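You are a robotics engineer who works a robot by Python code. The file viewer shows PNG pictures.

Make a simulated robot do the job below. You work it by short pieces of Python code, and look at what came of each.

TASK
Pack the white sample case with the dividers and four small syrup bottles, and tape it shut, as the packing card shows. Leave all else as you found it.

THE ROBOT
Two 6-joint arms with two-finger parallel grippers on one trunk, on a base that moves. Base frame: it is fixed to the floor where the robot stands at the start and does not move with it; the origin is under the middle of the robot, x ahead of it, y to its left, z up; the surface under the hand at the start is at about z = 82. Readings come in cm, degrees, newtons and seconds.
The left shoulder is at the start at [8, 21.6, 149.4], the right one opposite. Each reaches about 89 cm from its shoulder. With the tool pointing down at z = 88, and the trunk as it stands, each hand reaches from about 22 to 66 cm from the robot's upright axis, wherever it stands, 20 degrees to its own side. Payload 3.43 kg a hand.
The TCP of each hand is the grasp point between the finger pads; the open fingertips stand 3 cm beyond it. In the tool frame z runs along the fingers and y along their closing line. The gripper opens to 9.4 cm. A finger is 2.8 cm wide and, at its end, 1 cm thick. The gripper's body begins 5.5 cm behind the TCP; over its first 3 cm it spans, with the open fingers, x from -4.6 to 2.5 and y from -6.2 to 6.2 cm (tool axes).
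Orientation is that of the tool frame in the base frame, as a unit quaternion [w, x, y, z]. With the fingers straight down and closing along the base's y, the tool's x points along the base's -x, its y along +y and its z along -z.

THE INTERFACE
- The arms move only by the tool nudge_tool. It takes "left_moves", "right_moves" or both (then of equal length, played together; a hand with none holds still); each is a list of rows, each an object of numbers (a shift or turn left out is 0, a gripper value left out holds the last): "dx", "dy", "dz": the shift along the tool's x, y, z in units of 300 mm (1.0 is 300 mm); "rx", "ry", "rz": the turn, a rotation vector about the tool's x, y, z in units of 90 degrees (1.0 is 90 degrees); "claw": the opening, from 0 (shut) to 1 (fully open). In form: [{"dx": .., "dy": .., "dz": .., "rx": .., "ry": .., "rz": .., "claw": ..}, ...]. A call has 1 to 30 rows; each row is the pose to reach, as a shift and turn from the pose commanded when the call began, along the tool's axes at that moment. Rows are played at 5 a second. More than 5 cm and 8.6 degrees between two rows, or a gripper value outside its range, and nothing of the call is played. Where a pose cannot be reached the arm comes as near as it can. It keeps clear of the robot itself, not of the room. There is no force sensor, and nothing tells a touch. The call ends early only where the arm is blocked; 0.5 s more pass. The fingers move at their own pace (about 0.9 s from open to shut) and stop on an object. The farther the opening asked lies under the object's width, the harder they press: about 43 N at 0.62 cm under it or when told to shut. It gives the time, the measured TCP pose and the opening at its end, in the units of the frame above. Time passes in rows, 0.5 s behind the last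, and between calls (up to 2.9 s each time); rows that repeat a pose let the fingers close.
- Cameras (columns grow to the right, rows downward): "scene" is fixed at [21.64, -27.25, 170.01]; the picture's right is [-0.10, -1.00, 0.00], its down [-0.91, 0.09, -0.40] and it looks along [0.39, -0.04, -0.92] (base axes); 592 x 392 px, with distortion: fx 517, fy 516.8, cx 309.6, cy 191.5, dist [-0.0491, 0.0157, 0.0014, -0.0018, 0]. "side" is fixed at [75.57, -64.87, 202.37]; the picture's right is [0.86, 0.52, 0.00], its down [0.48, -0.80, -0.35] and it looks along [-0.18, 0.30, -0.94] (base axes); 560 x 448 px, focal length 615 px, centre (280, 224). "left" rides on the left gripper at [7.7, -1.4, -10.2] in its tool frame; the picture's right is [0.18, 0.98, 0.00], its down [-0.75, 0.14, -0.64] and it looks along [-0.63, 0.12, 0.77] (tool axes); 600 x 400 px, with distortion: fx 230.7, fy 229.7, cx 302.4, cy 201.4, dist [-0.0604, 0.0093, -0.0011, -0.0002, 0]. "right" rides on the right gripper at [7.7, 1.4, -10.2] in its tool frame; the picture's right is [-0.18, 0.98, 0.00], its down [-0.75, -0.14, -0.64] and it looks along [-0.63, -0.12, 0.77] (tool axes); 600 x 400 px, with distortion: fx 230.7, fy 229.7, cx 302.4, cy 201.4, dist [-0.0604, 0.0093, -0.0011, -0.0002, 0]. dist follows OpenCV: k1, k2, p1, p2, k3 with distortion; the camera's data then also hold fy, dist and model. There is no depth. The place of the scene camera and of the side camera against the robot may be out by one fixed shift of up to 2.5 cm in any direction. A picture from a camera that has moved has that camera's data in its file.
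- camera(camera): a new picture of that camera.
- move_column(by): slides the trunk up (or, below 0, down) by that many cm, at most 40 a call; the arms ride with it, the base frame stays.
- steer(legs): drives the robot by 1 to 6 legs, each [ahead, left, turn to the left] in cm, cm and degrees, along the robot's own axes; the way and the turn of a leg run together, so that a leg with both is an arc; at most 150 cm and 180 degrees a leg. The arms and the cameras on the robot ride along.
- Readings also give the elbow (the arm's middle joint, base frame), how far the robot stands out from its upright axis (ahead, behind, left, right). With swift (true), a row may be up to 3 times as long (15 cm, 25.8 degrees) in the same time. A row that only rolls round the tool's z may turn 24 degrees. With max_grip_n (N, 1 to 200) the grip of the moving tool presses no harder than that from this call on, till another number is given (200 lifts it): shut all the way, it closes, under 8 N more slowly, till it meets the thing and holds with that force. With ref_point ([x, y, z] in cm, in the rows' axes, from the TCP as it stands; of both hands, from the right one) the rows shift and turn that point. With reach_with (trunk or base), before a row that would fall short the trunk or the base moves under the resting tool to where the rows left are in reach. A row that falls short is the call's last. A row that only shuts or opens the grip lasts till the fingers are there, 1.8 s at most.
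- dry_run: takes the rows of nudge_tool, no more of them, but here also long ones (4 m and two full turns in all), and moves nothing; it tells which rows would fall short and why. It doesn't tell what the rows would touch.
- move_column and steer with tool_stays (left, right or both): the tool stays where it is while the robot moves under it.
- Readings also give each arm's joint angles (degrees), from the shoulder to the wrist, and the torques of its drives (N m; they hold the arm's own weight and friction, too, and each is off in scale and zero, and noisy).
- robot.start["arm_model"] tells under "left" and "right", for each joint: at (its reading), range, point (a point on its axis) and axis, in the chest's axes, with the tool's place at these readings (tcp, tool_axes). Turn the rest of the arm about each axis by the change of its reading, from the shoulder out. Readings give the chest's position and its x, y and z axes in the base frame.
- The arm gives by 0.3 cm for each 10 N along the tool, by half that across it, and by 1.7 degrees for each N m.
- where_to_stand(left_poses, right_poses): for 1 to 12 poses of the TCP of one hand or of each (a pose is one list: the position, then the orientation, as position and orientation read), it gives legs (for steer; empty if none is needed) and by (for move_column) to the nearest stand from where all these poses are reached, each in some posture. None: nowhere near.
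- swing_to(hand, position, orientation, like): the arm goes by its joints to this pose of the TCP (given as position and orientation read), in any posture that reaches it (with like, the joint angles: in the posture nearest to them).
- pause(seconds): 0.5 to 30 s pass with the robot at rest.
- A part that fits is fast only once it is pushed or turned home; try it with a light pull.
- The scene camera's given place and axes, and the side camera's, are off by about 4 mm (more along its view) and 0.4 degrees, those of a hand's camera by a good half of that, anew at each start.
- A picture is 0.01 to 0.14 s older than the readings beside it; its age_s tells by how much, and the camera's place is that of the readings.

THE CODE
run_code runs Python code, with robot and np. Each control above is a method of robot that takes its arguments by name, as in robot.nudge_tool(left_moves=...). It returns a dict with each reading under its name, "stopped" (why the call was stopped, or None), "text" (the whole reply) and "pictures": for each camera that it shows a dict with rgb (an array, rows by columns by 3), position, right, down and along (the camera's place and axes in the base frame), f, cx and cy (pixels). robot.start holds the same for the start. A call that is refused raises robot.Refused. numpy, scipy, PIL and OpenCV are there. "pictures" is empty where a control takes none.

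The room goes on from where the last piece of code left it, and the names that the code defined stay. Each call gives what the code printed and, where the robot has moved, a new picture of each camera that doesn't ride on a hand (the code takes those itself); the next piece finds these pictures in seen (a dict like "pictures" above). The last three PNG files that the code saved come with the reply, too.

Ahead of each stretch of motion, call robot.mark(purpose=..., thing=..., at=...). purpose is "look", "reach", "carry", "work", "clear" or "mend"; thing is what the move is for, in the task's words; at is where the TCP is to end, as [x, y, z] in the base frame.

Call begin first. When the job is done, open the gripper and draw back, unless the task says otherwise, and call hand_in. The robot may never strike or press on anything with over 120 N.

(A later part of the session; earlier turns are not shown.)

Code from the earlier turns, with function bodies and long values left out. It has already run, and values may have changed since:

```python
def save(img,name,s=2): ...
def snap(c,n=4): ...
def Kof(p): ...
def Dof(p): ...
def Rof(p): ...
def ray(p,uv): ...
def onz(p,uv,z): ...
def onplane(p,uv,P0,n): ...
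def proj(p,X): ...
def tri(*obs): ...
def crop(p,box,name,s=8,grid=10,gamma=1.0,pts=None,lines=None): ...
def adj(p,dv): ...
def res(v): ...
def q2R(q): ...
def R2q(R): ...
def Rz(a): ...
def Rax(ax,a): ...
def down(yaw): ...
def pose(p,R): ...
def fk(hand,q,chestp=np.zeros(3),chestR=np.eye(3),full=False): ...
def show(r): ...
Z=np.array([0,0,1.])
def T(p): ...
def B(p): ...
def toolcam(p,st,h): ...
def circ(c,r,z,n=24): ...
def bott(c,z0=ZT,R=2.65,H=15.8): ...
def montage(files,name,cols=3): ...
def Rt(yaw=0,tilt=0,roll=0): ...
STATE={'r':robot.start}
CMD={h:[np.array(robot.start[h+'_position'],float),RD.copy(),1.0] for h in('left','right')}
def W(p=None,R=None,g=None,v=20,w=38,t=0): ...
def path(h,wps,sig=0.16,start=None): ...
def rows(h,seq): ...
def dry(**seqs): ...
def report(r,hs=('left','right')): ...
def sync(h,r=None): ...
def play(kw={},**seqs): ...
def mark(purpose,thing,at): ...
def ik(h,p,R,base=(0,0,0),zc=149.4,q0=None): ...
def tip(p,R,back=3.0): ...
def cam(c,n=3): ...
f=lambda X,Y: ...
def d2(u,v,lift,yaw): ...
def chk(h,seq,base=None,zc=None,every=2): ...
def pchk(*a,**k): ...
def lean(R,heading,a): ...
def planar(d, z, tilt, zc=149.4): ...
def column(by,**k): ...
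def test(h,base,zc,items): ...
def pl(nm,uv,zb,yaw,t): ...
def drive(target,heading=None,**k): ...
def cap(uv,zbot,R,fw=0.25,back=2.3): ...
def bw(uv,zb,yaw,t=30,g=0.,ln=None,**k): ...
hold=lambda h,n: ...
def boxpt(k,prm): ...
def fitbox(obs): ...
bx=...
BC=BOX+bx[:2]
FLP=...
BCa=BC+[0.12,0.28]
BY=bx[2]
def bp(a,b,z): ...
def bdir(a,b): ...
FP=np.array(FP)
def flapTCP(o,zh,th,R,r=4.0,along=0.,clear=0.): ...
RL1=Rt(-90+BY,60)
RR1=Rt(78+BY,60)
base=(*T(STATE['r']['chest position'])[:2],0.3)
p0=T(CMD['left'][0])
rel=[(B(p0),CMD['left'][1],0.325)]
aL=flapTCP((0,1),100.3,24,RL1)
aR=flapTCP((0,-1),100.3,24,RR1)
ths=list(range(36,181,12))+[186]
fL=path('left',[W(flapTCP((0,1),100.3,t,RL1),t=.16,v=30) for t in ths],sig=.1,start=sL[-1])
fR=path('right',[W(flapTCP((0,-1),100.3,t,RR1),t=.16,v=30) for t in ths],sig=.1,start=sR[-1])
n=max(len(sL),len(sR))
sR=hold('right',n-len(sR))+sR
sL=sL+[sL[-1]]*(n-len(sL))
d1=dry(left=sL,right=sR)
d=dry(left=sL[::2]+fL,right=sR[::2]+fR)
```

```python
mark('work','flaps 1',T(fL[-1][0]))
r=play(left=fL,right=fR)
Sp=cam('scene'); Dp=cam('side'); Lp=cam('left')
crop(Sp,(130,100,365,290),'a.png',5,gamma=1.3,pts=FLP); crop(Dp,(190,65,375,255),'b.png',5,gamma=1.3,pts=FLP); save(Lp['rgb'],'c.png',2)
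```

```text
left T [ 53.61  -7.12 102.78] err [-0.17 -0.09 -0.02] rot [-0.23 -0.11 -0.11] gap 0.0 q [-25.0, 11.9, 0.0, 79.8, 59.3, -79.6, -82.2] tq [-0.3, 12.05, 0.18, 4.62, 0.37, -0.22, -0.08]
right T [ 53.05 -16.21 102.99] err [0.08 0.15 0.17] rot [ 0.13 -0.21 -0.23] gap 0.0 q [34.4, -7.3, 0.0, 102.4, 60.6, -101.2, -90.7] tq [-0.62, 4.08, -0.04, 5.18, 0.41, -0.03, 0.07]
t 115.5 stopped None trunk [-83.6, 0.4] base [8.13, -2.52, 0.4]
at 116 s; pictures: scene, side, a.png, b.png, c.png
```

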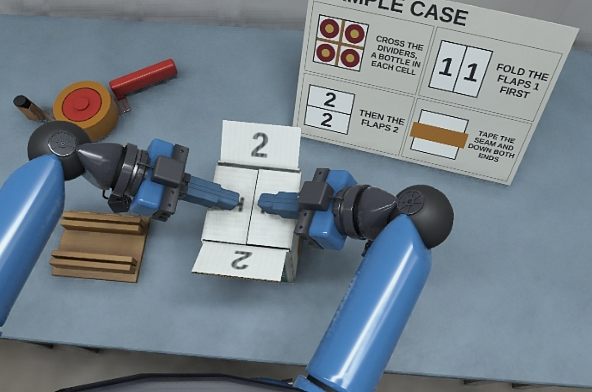

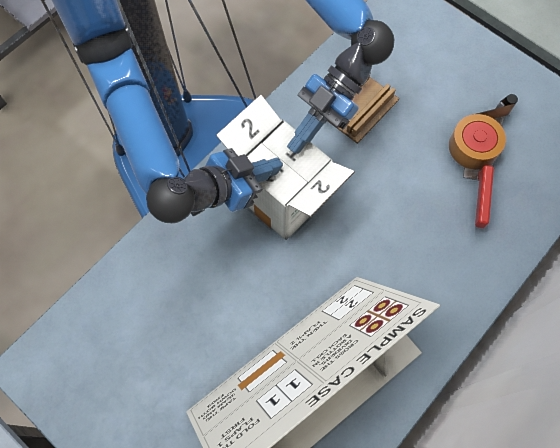

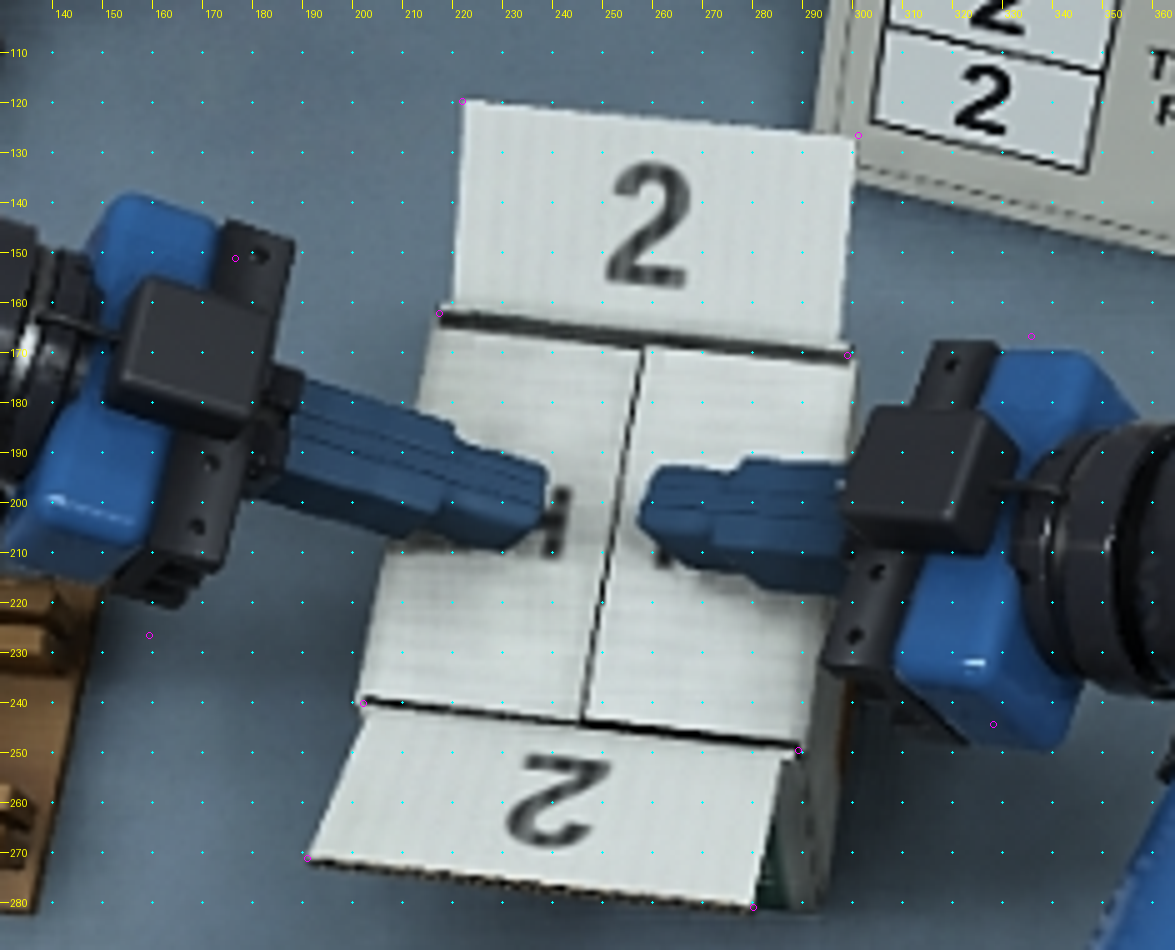

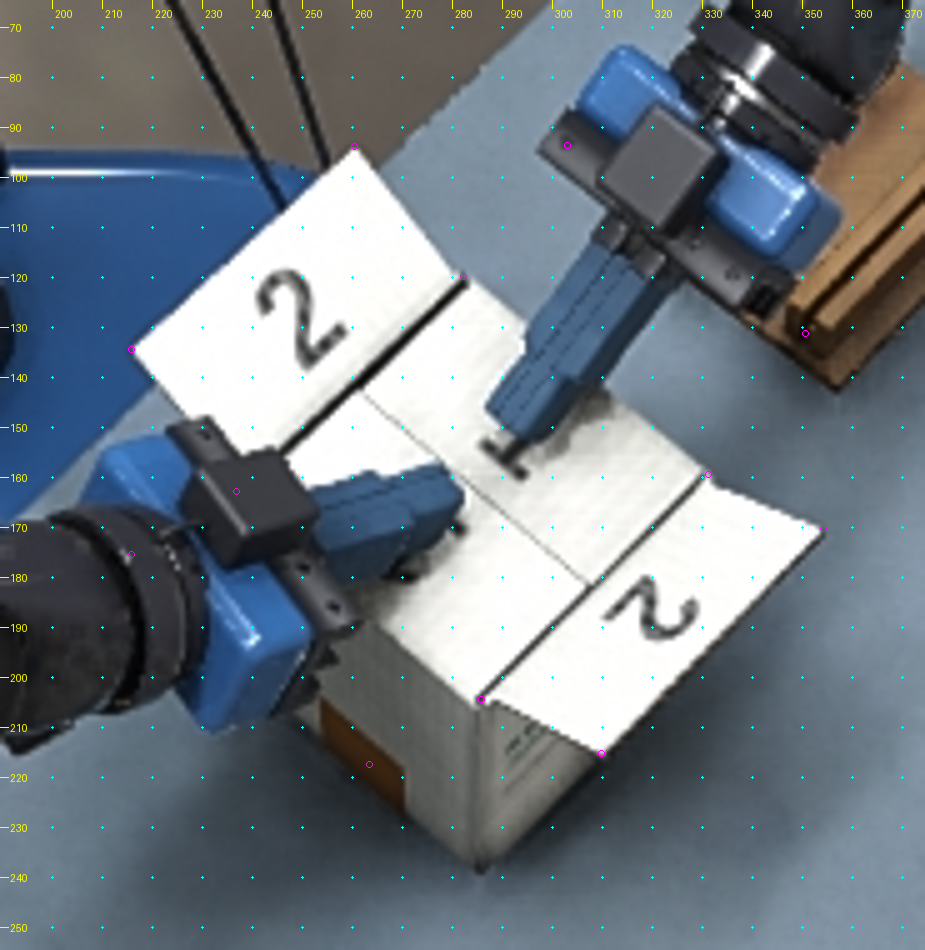

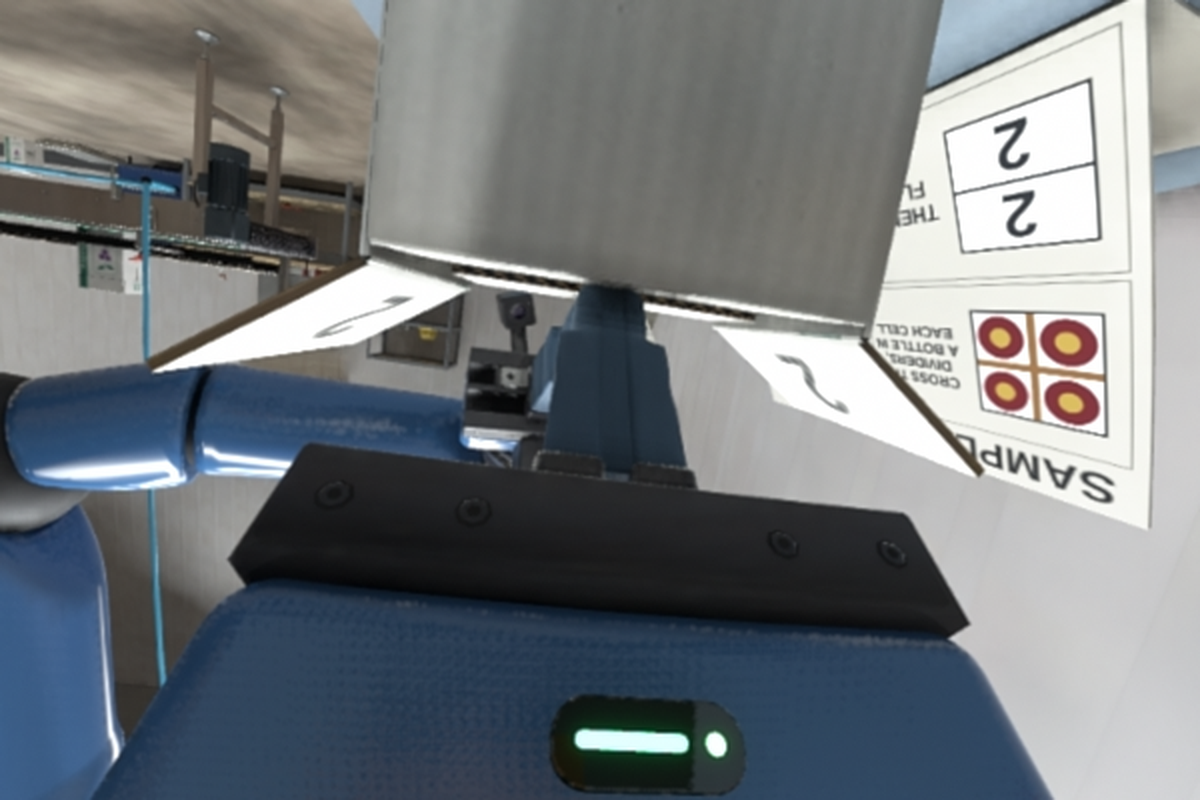

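```python
eL=flapTCP((0,1),100.3,194,RL1); eR=flapTCP((0,-1),100.3,196,RR1); print(eL-T(CMD['left'][0]),eR-T(CMD['right'][0]))
mark('work','flaps 1',eL)
r=play(left=path('left',[W(eL,t=.3)],sig=.06),right=path('right',[W(eR,t=.3)],sig=.06))
Sp=cam('scene'); Rp_=cam('right'); Lp=cam('left')
crop(Sp,(170,100,335,290),'a.png',5,gamma=1.3,pts=FLP); crop(Rp_,(100,60,520,260),'b.png',3); crop(Lp,(100,60,520,260),'c.png',3)
```

```text
[-0.   -0.12 -0.52] [ 0.    0.14 -0.63]
left T [ 53.68  -7.37 102.31] err [-0.09 -0.22  0.03] rot [-0.22 -0.25 -0.03] gap 0.0 q [-25.2, 12.2, 0.0, 78.4, 59.5, -78.9, -83.1] tq [0.33, 12.34, 0.15, 4.45, 0.14, -0.26, -0.08]
right T [ 53.05 -16.11 102.4 ] err [0.07 0.11 0.22] rot [ 0.2  -0.28 -0.26] gap 0.0 q [34.1, -7.2, 0.0, 101.1, 60.5, -100.3, -91.6] tq [-0.42, 3.8, 0.05, 5.37, 0.35, -0.01, 0.06]
t 116.5 stopped None trunk [-83.6, 0.4] base [8.13, -2.52, 0.4]
at 117 s; pictures: scene, side, a.png, b.png, c.png
```

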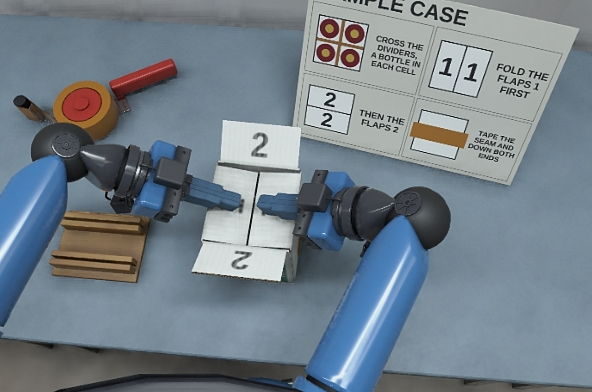

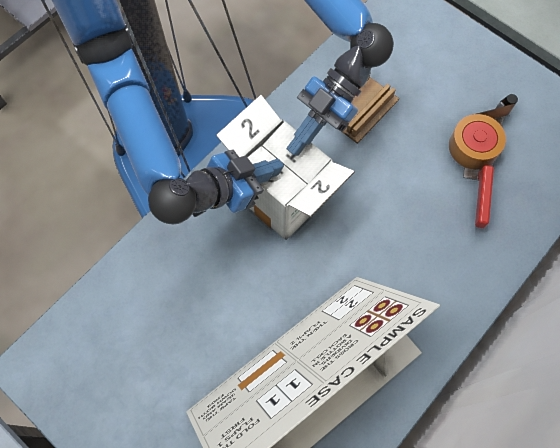

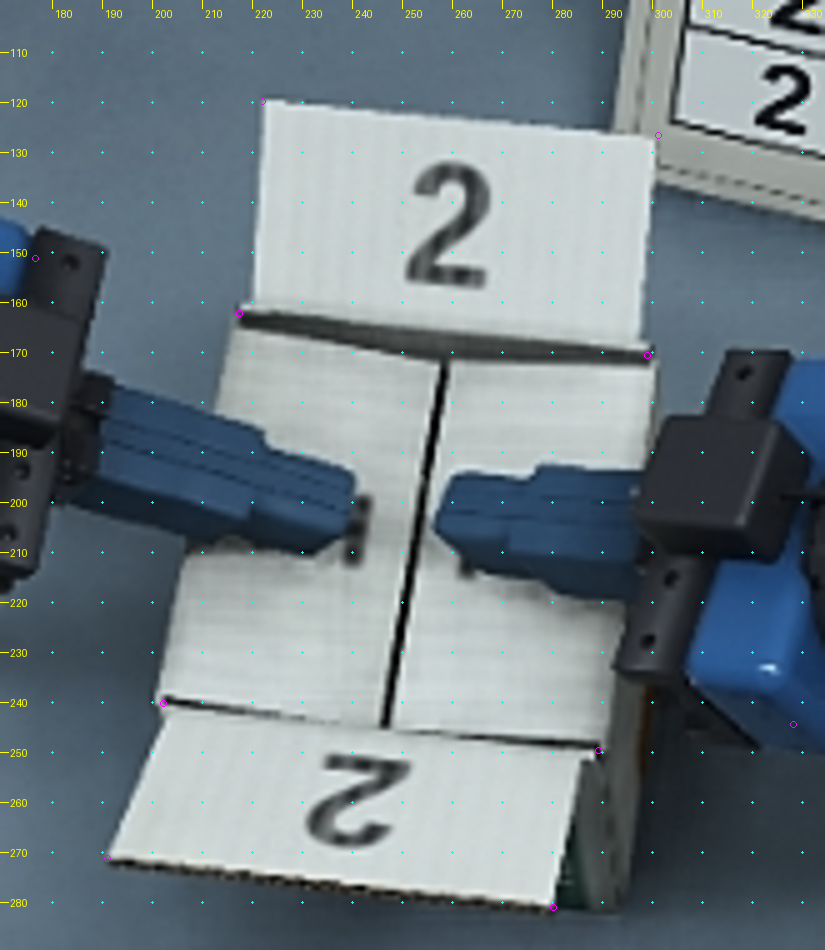

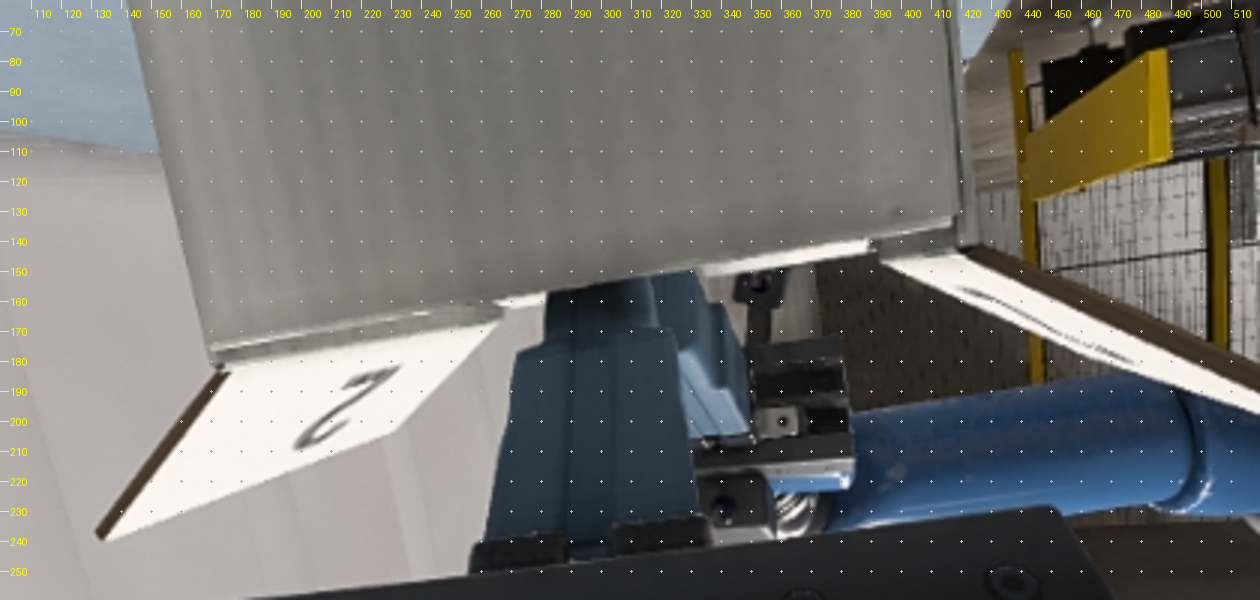

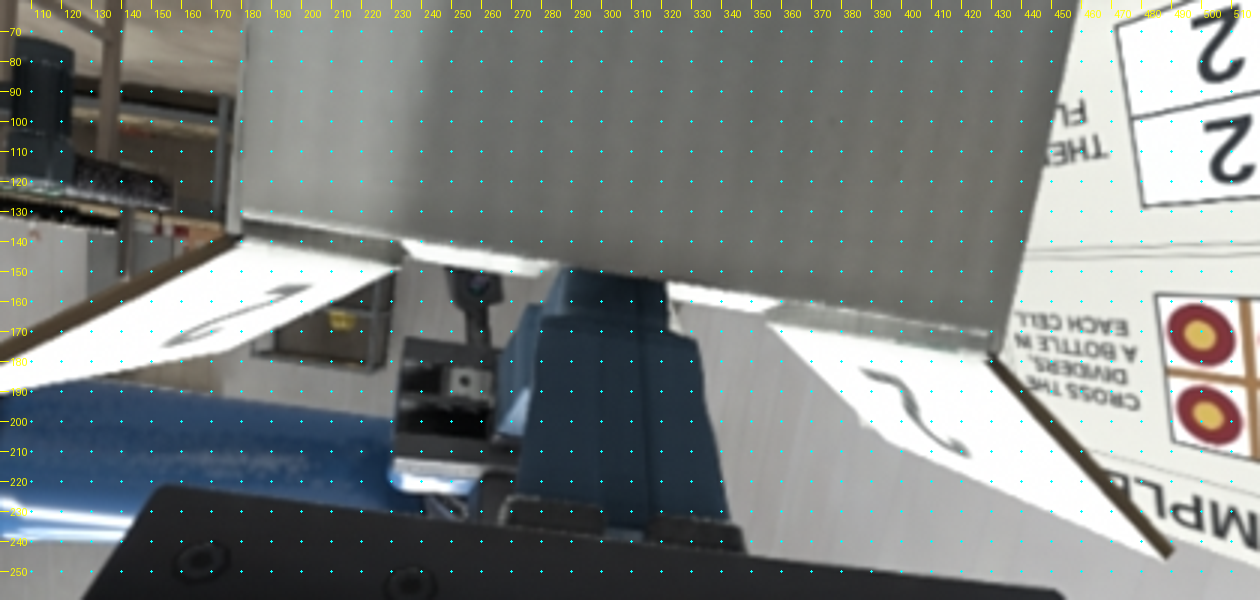

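```python
RR2=Rt(72+BY,62)
def nearF(th,**k): return flapTCP((-1,0),100.6,th,RR2,r=4.2,along=2.2,**k)
for th in (24,32,60,90,120,150,180,186): print(th,nearF(th))
aR=nearF(22); p0=T(CMD['right'][0])
sR=path('right',[W(p0+[-0.3,-2,3],v=10),W(p0+[-4,-7.5,2.5],RR2,v=14),W(aR+[-1.2,-5,0],v=14),W(aR,v=9)],sig=.14)
fR=path('right',[W(nearF(t),t=.16,v=30) for t in range(36,181,12)],sig=.1,start=sR[-1])
pchk('right',sR+fR,every=3); d=dry(right=sR+fR)
```

```text
24 [ 41.13 -16.09 100.34]
32 [ 41.05 -16.09 101.26]
60 [ 42.64 -16.14 104.65]
90 [ 45.3  -16.21 106.21]
120 [ 47.52 -16.28 106.25]
150 [ 49.36 -16.33 105.39]
180 [ 50.66 -16.37 103.39]
186 [ 50.8  -16.37 103.04]
0 [ 52.9 -16.5 102.5] [  35.   -7.  101.   60. -101.  -91.] 0.0
3 [ 51.  -20.7 105. ] [  44.   -8.  106.   62. -109.  -91.] 0.0
6 [ 45.  -22.5 102.6] [  56.  -15.  107.   61. -114. -100.] 0.0
9 [ 40.4 -19.5 100.1] [  59.  -22.  109.   57. -113. -108.] 0.0
12 [ 41.2 -16.1 100.1] [  50.  -25.  110.   59. -105. -104.] 0.0
15 [ 42.5 -16.1 104.4] [  48.  -24.  118.   62. -107.  -96.] 0.0
18 [ 46.3 -16.2 106.3] [  42.  -19.  118.   63. -105.  -88.] 0.0
21 [ 49.1 -16.3 105.5] [  39.  -15.  113.   63. -102.  -87.] 0.0
24 [ 50.7 -16.4 103.4] [ 38. -13. 107.  62. -99. -90.] 0.0
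25 rows: right hand would fall short: row 7, 8, 9, 10, 11, 12, 13, 14, 15, 16, 17, 18, 19, 20, 21, 22, 23, 24, 25 (row 7: the arm would meet the robot's body; short by 1.5 cm and 0.0 degrees; another posture of the arm reaches the last pose; with reach_with the robot looks for a place from which the rows are in reach)
at 117 s; pictures: scene, side
```

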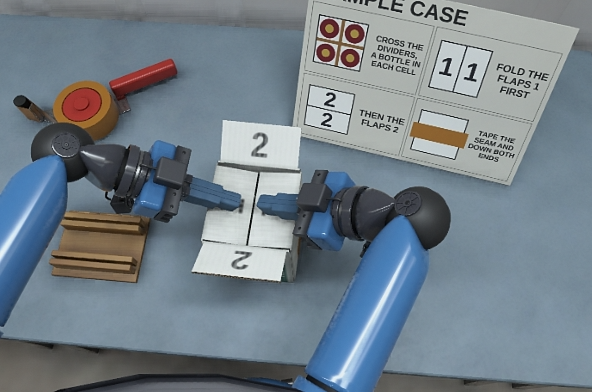

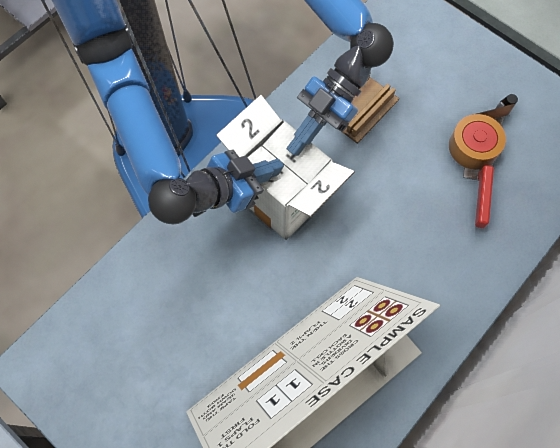

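```python
RR2=Rt(85+BY,62)
def farF(th,**k): return flapTCP((1,0),100.6,th,RR2,r=4.2,along=-2.2,**k)
for th in (22,32,60,90,120,150,180,186): print(th,farF(th))
aR=farF(22); p0=T(CMD['right'][0])
sR=path('right',[W(p0+[0.3,-2,3],v=10),W(p0+[5,-7.5,2.5],v=14),W(aR+[1.0,-6.3,0],RR2,v=14),W(aR,v=9)],sig=.14)
fR=path('right',[W(farF(t),t=.16,v=30) for t in range(36,181,12)],sig=.1,start=sR[-1])
pchk('right',sR+fR,every=3); d=dry(right=sR+fR)
if 'every row' in d['text']:
    mark('reach','far flap 2',aR)
    r=play(right=sR)
    Sp=cam('scene'); Dp=cam('side'); Lp=cam('left')
    crop(Sp,(170,90,385,290),'a.png',5,gamma=1.3,pts=FLP); crop(Dp,(190,65,375,285),'b.png',4.5,gamma=1.3,pts=FLP); crop(Lp,(100,60,520,300),'c.png',3)
```

```text
22 [ 65.07 -16.9   99.45]
32 [ 65.41 -16.91 100.49]
60 [ 64.3  -16.88 104.09]
90 [ 61.42 -16.8  106.21]
120 [ 58.93 -16.72 106.52]
150 [ 56.68 -16.66 105.51]
180 [ 55.31 -16.62 103.39]
186 [ 55.18 -16.62 103.01]
0 [ 53.  -16.5 102.5] [  35.   -7.  101.   60. -101.  -91.] 0.0
3 [ 55.1 -20.3 105. ] [  39.   -1.  100.   61. -107.  -90.] 0.0
6 [ 61.  -23.5 102.7] [  39.   11.   81.   60. -106.  -97.] 0.0
9 [ 65.8 -21.9  99.5] [  34.   21.   59.   59. -100. -107.] 0.0
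12 [ 65.1 -17.3  99.4] [  29.   17.   66.   60.  -97. -102.] 0.0
15 [ 65.3 -16.9 101.9] [ 28.  16.  71.  61. -99. -98.] 0.0
18 [ 61.6 -16.8 106.1] [  30.    9.   88.   63. -105.  -89.] 0.0
21 [ 57.9 -16.7 106.2] [  32.    4.   95.   63. -107.  -89.] 0.0
24 [ 55.5 -16.6 103.8] [  33.    0.   95.   62. -107.  -93.] 0.0
25 [ 55.3 -16.6 103.4] [  33.    0.   95.   62. -106.  -94.] 0.0
26 rows: every row is in reach
right T [ 65.04 -16.76  99.46] err [-0.03  0.14  0.01] rot [-0.07  0.06 -0.1 ] gap 0.0 q [28.4, 16.4, 0.0, 66.4, 60.6, -96.6, -101.7] tq [-0.52, 10.59, -0.07, 5.54, 1.21, -0.27, 0.03]
t 119.7 stopped None trunk [-83.6, 0.4] base [8.13, -2.52, 0.4]
at 120 s; pictures: scene, side, a.png, b.png, c.png
```

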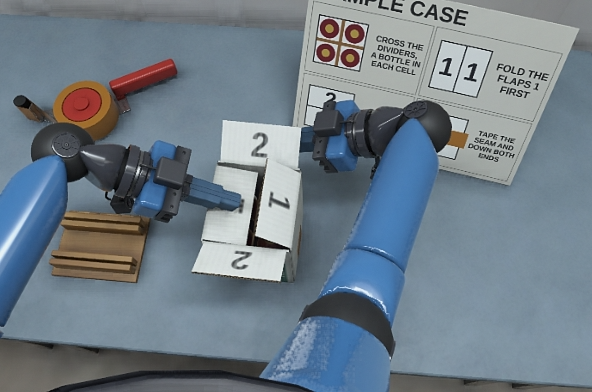

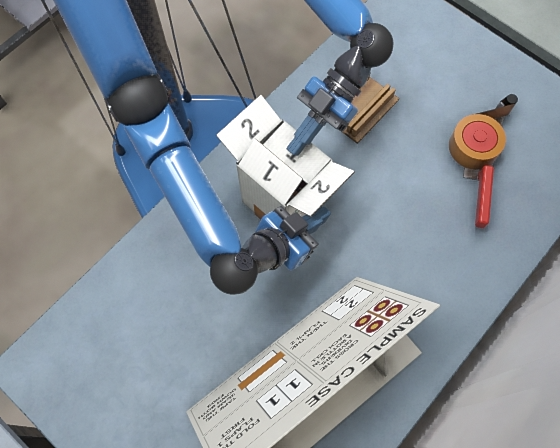

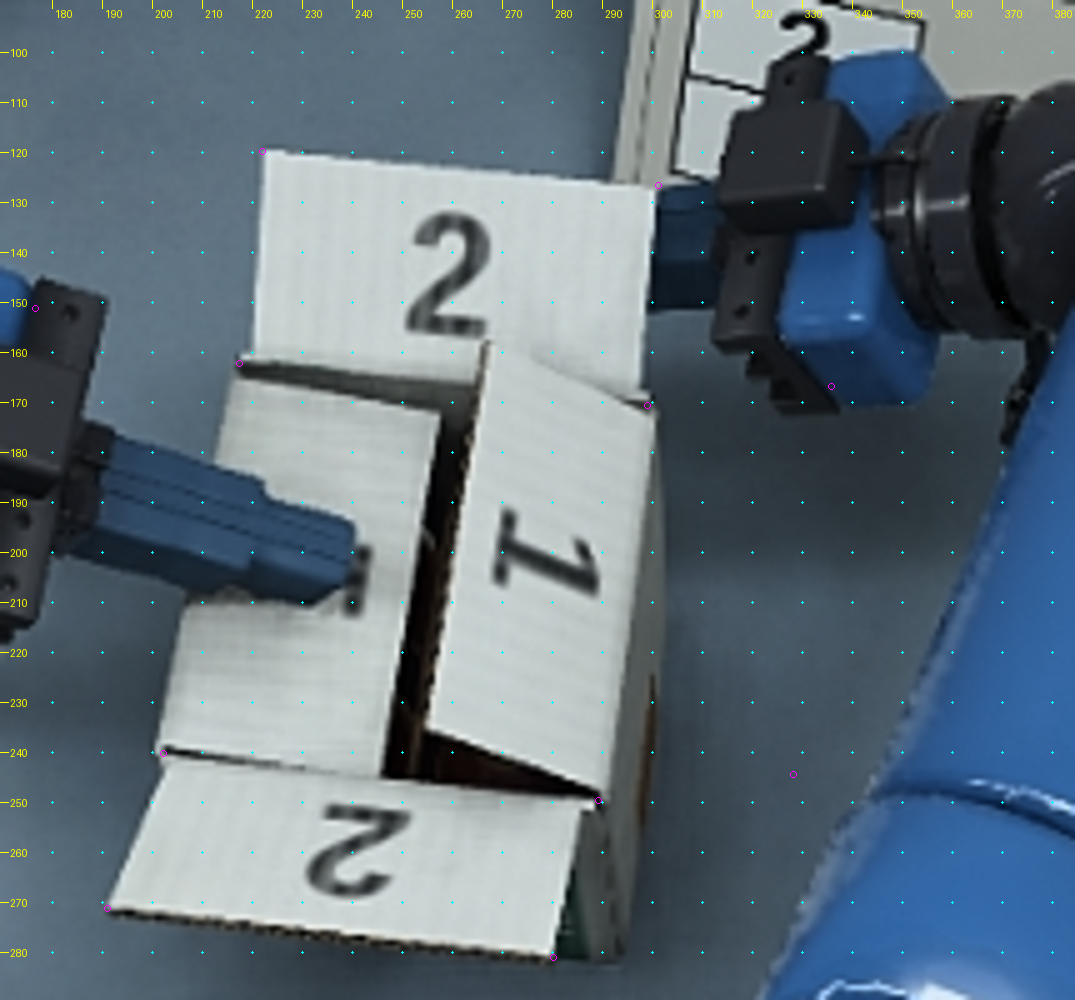

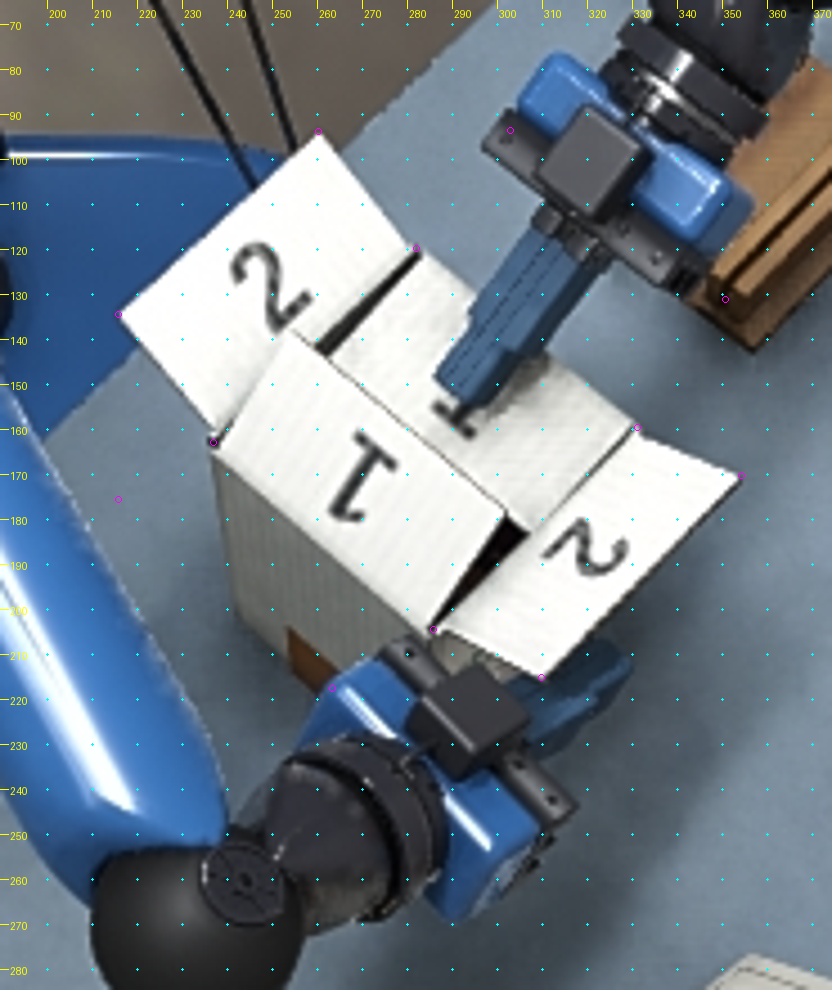

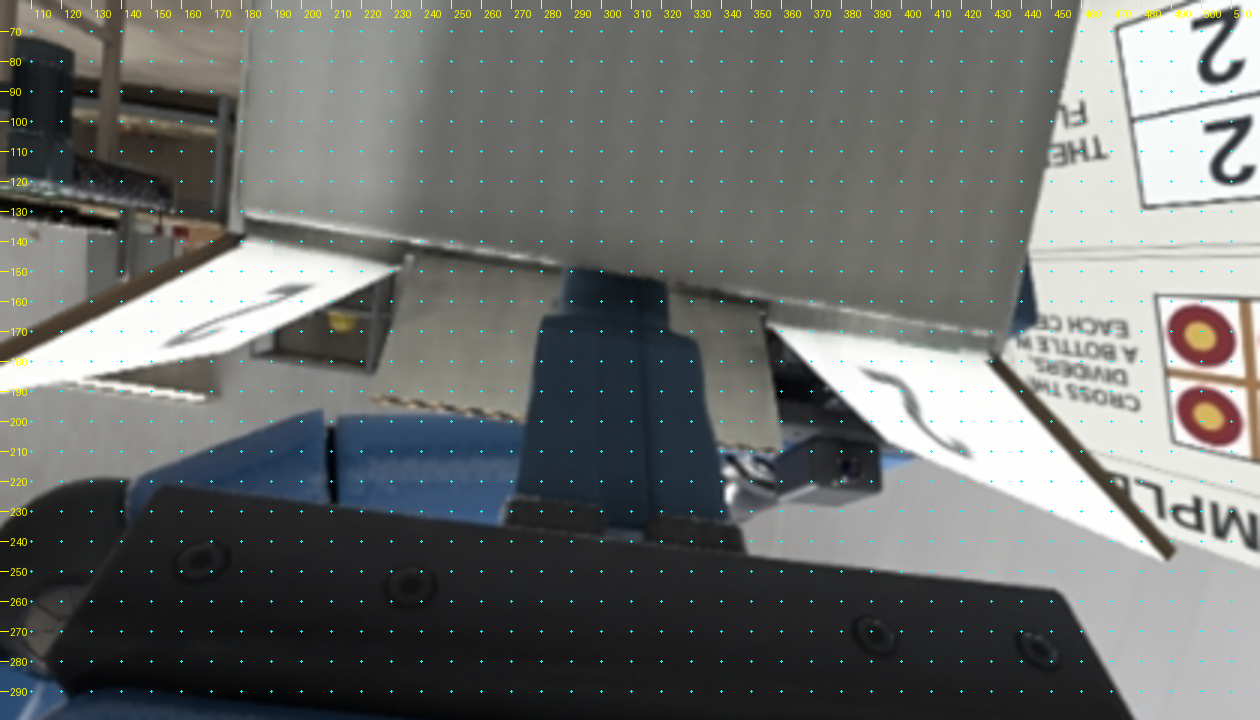

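```python
print('tip',T(tri((Sp,(266.8,157.7)),(Dp,(301.8,177.5)))[0]))
RLb=Rt(-90+BY,75)
def corner(a,b,z,R,x=1.4): return bp(a,b,z)-T(R@[x,0,3.0])
p0=T(CMD['left'][0])
print('now corner',p0+T(CMD['left'][1]@[1.4,0,3])-bp(0,0,0))
eL=corner(-3,-1.3,99.7,RLb)
sL=path('left',[W(corner(-1,2.6,105.3,Rt(-90+BY,70)),Rt(-90+BY,70),v=11),W(corner(-3,-2.7,105.6,RLb),RLb,v=12),W(corner(-3,-2.7,103.8,RLb),v=8),W(corner(-3,-2.0,101.8,RLb),v=7),W(eL,v=5)],sig=.1)
d=dry(left=sL); d2=dry(left=sL+[sL[-1]]*len(fR),right=hold('right',len(sL))+fR)
if 'every row' in d['text']:
    mark('work','flaps 1',eL)
    r=play(left=sL)
    Sp=cam('scene'); Dp=cam('side'); Rp_=cam('right')
    crop(Sp,(170,90,385,290),'a.png',4.5,gamma=1.3,pts=FLP); crop(Dp,(190,65,375,285),'b.png',4,gamma=1.3,pts=FLP); save(Rp_['rgb'],'c.png',2)
```

```text
tip [ 59.2  -13.8  104.27]
now corner [ 0.08  2.69 99.57]
12 rows: every row is in reach
24 rows: every row is in reach
left T [ 50.63 -10.33 101.87] err [-0.06  0.08  0.04] rot [-0.25 -0.28  0.07] gap 0.0 q [-27.8, 9.3, 0.0, 72.6, 77.1, -72.7, -94.5] tq [1.05, 11.13, 0.11, 4.76, 0.16, -0.32, -0.1]
t 122.4 stopped None trunk [-83.6, 0.4] base [8.13, -2.52, 0.4]
at 122 s; pictures: scene, side, a.png, b.png, c.png
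```

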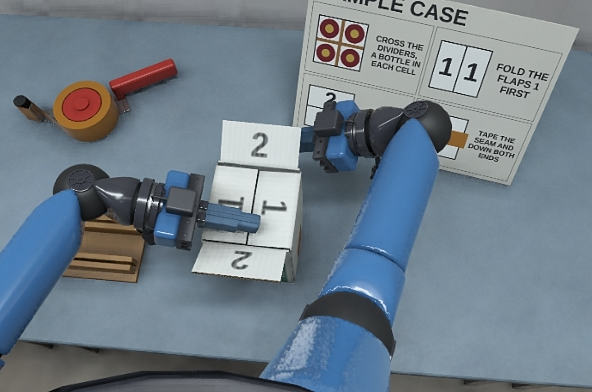

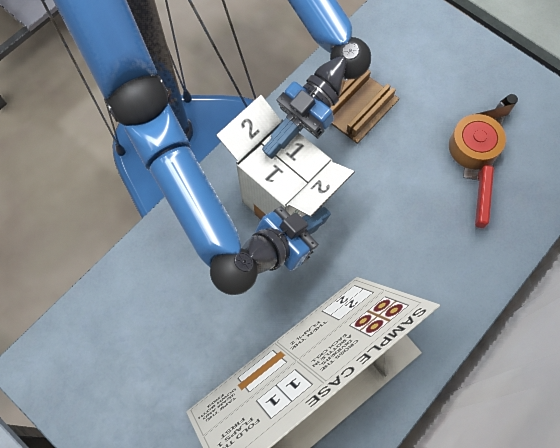

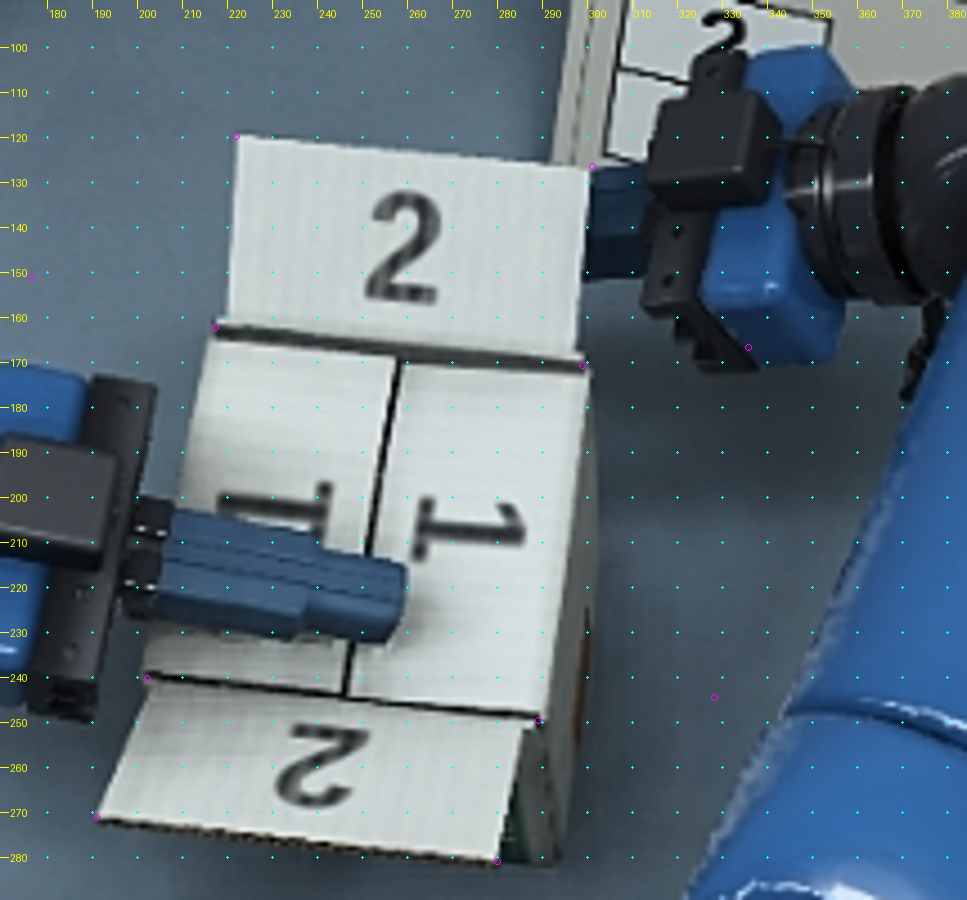

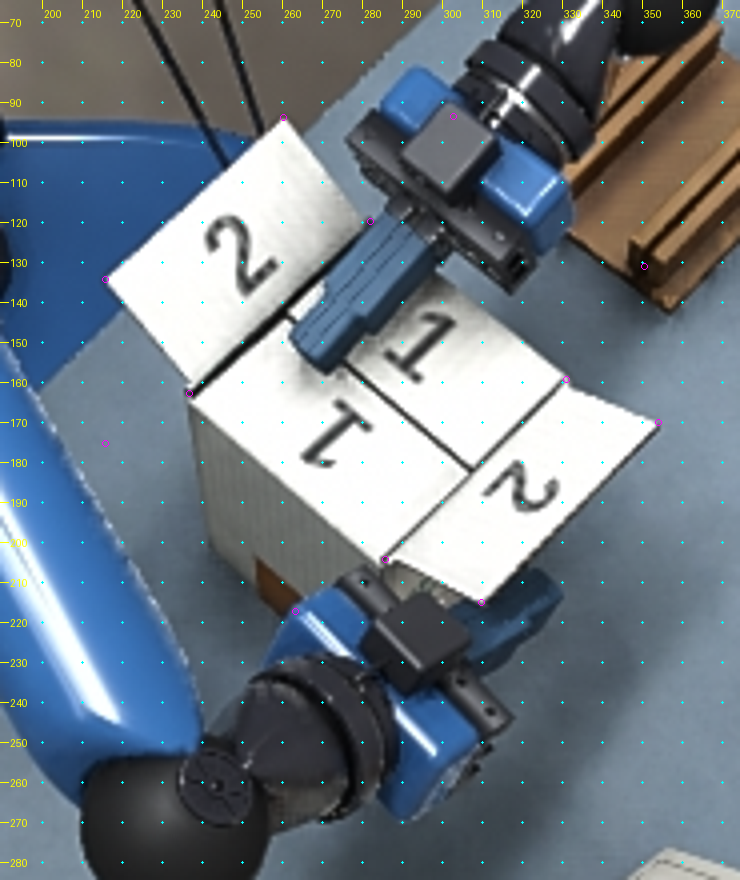

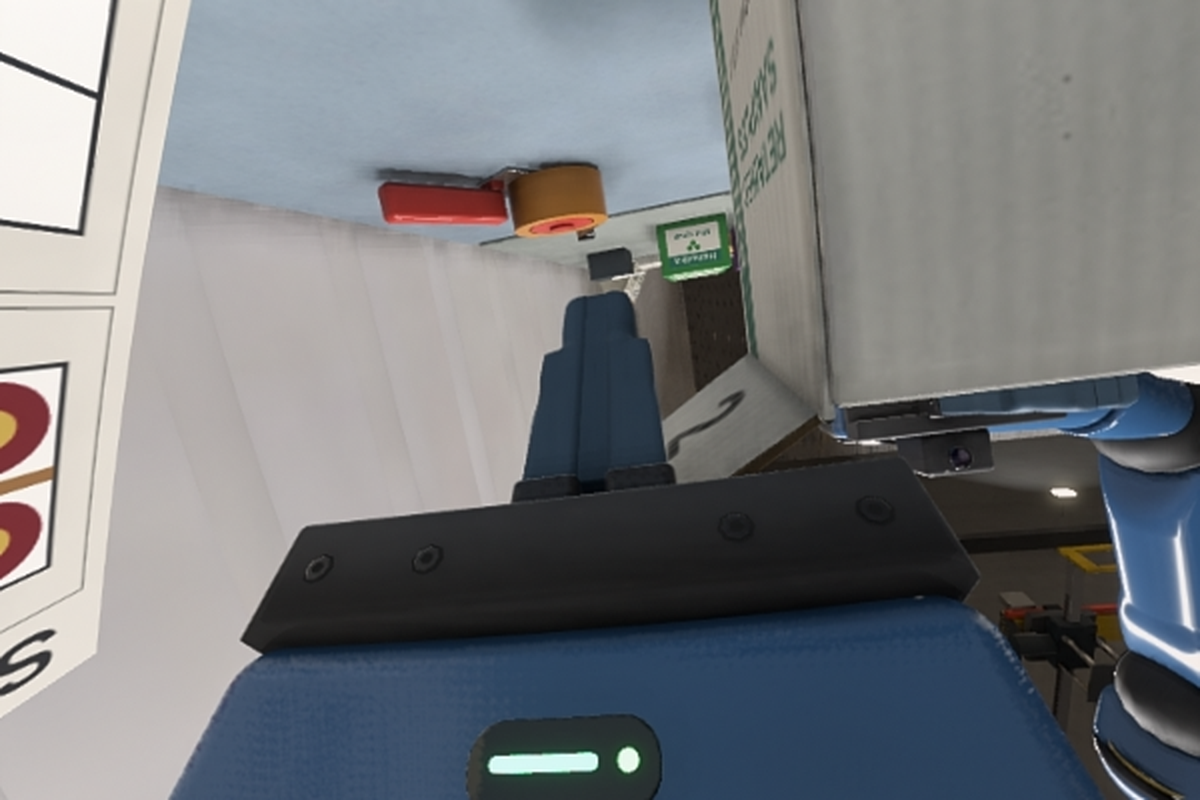

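```python
def fp(a,b,z): return B([*(BC+(Rz(BY)@[a,b,0])[:2]),z])
arc=[fp(6.23+6.15*np.cos(np.radians(t)),5.82,100.6+6.15*np.sin(np.radians(t))) for t in range(90,181,10)]
cor=T(tri((Sp,(203.3,175.3)),(Dp,(316,126.5)))[0]); print('body corner',Rz(-BY)@(cor-[*BC,0]))
crop(Sp,(170,130,260,230),'a.png',8,gamma=1,lines=[arc]); crop(Dp,(270,90,350,180),'b.png',8,gamma=1,lines=[arc])
```

```text
body corner [  1.41   6.5  106.04]
at 122 s; pictures: a.png, b.png
```

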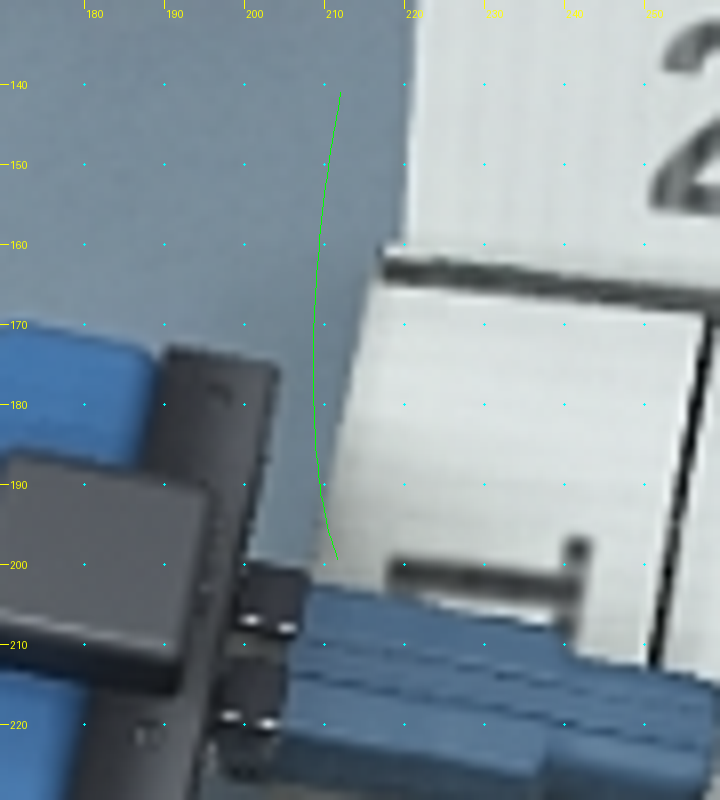

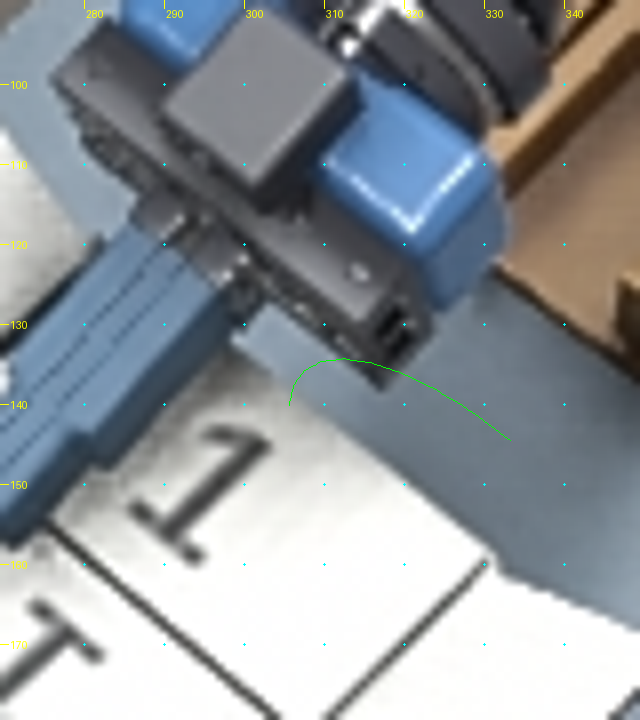

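```python
fR=path('right',[W(farF(t),t=.17,v=30) for t in list(range(36,170,12))+[180]],sig=.1)
mark('work','far flap 2',T(fR[-1][0]))
r=play(right=fR); report(r,('left',))
Sp=cam('scene'); Dp=cam('side'); Rp_=cam('right')
crop(Sp,(170,90,385,290),'a.png',4.5,gamma=1.3,pts=FLP); crop(Dp,(190,65,375,285),'b.png',4,gamma=1.3,pts=FLP); save(Rp_['rgb'],'c.png',2)
```

```text
right T [ 55.39 -16.79 103.43] err [ 0.09 -0.17  0.04] rot [ 0.22 -0.08 -0.01] gap 0.0 q [33.2, 0.1, 0.0, 94.2, 62.4, -106.4, -93.7] tq [-0.54, 5.55, -0.15, 5.61, 0.37, -0.2, 0.03]
t 125.6 stopped None trunk [-83.6, 0.4] base [8.12, -2.52, 0.4]
left T [ 50.58 -10.32 102.  ] err [-0.1   0.09  0.17] rot [-0.24 -0.41  0.17] gap 0.0 q [-27.7, 9.2, 0.0, 72.6, 77.0, -72.7, -94.4] tq [-0.5, 10.86, 0.07, 5.19, 0.45, -0.57, -0.03]
t 125.6 stopped None trunk [-83.6, 0.4] base [8.12, -2.52, 0.4]
at 126 s; pictures: scene, side, a.png, b.png, c.png
```

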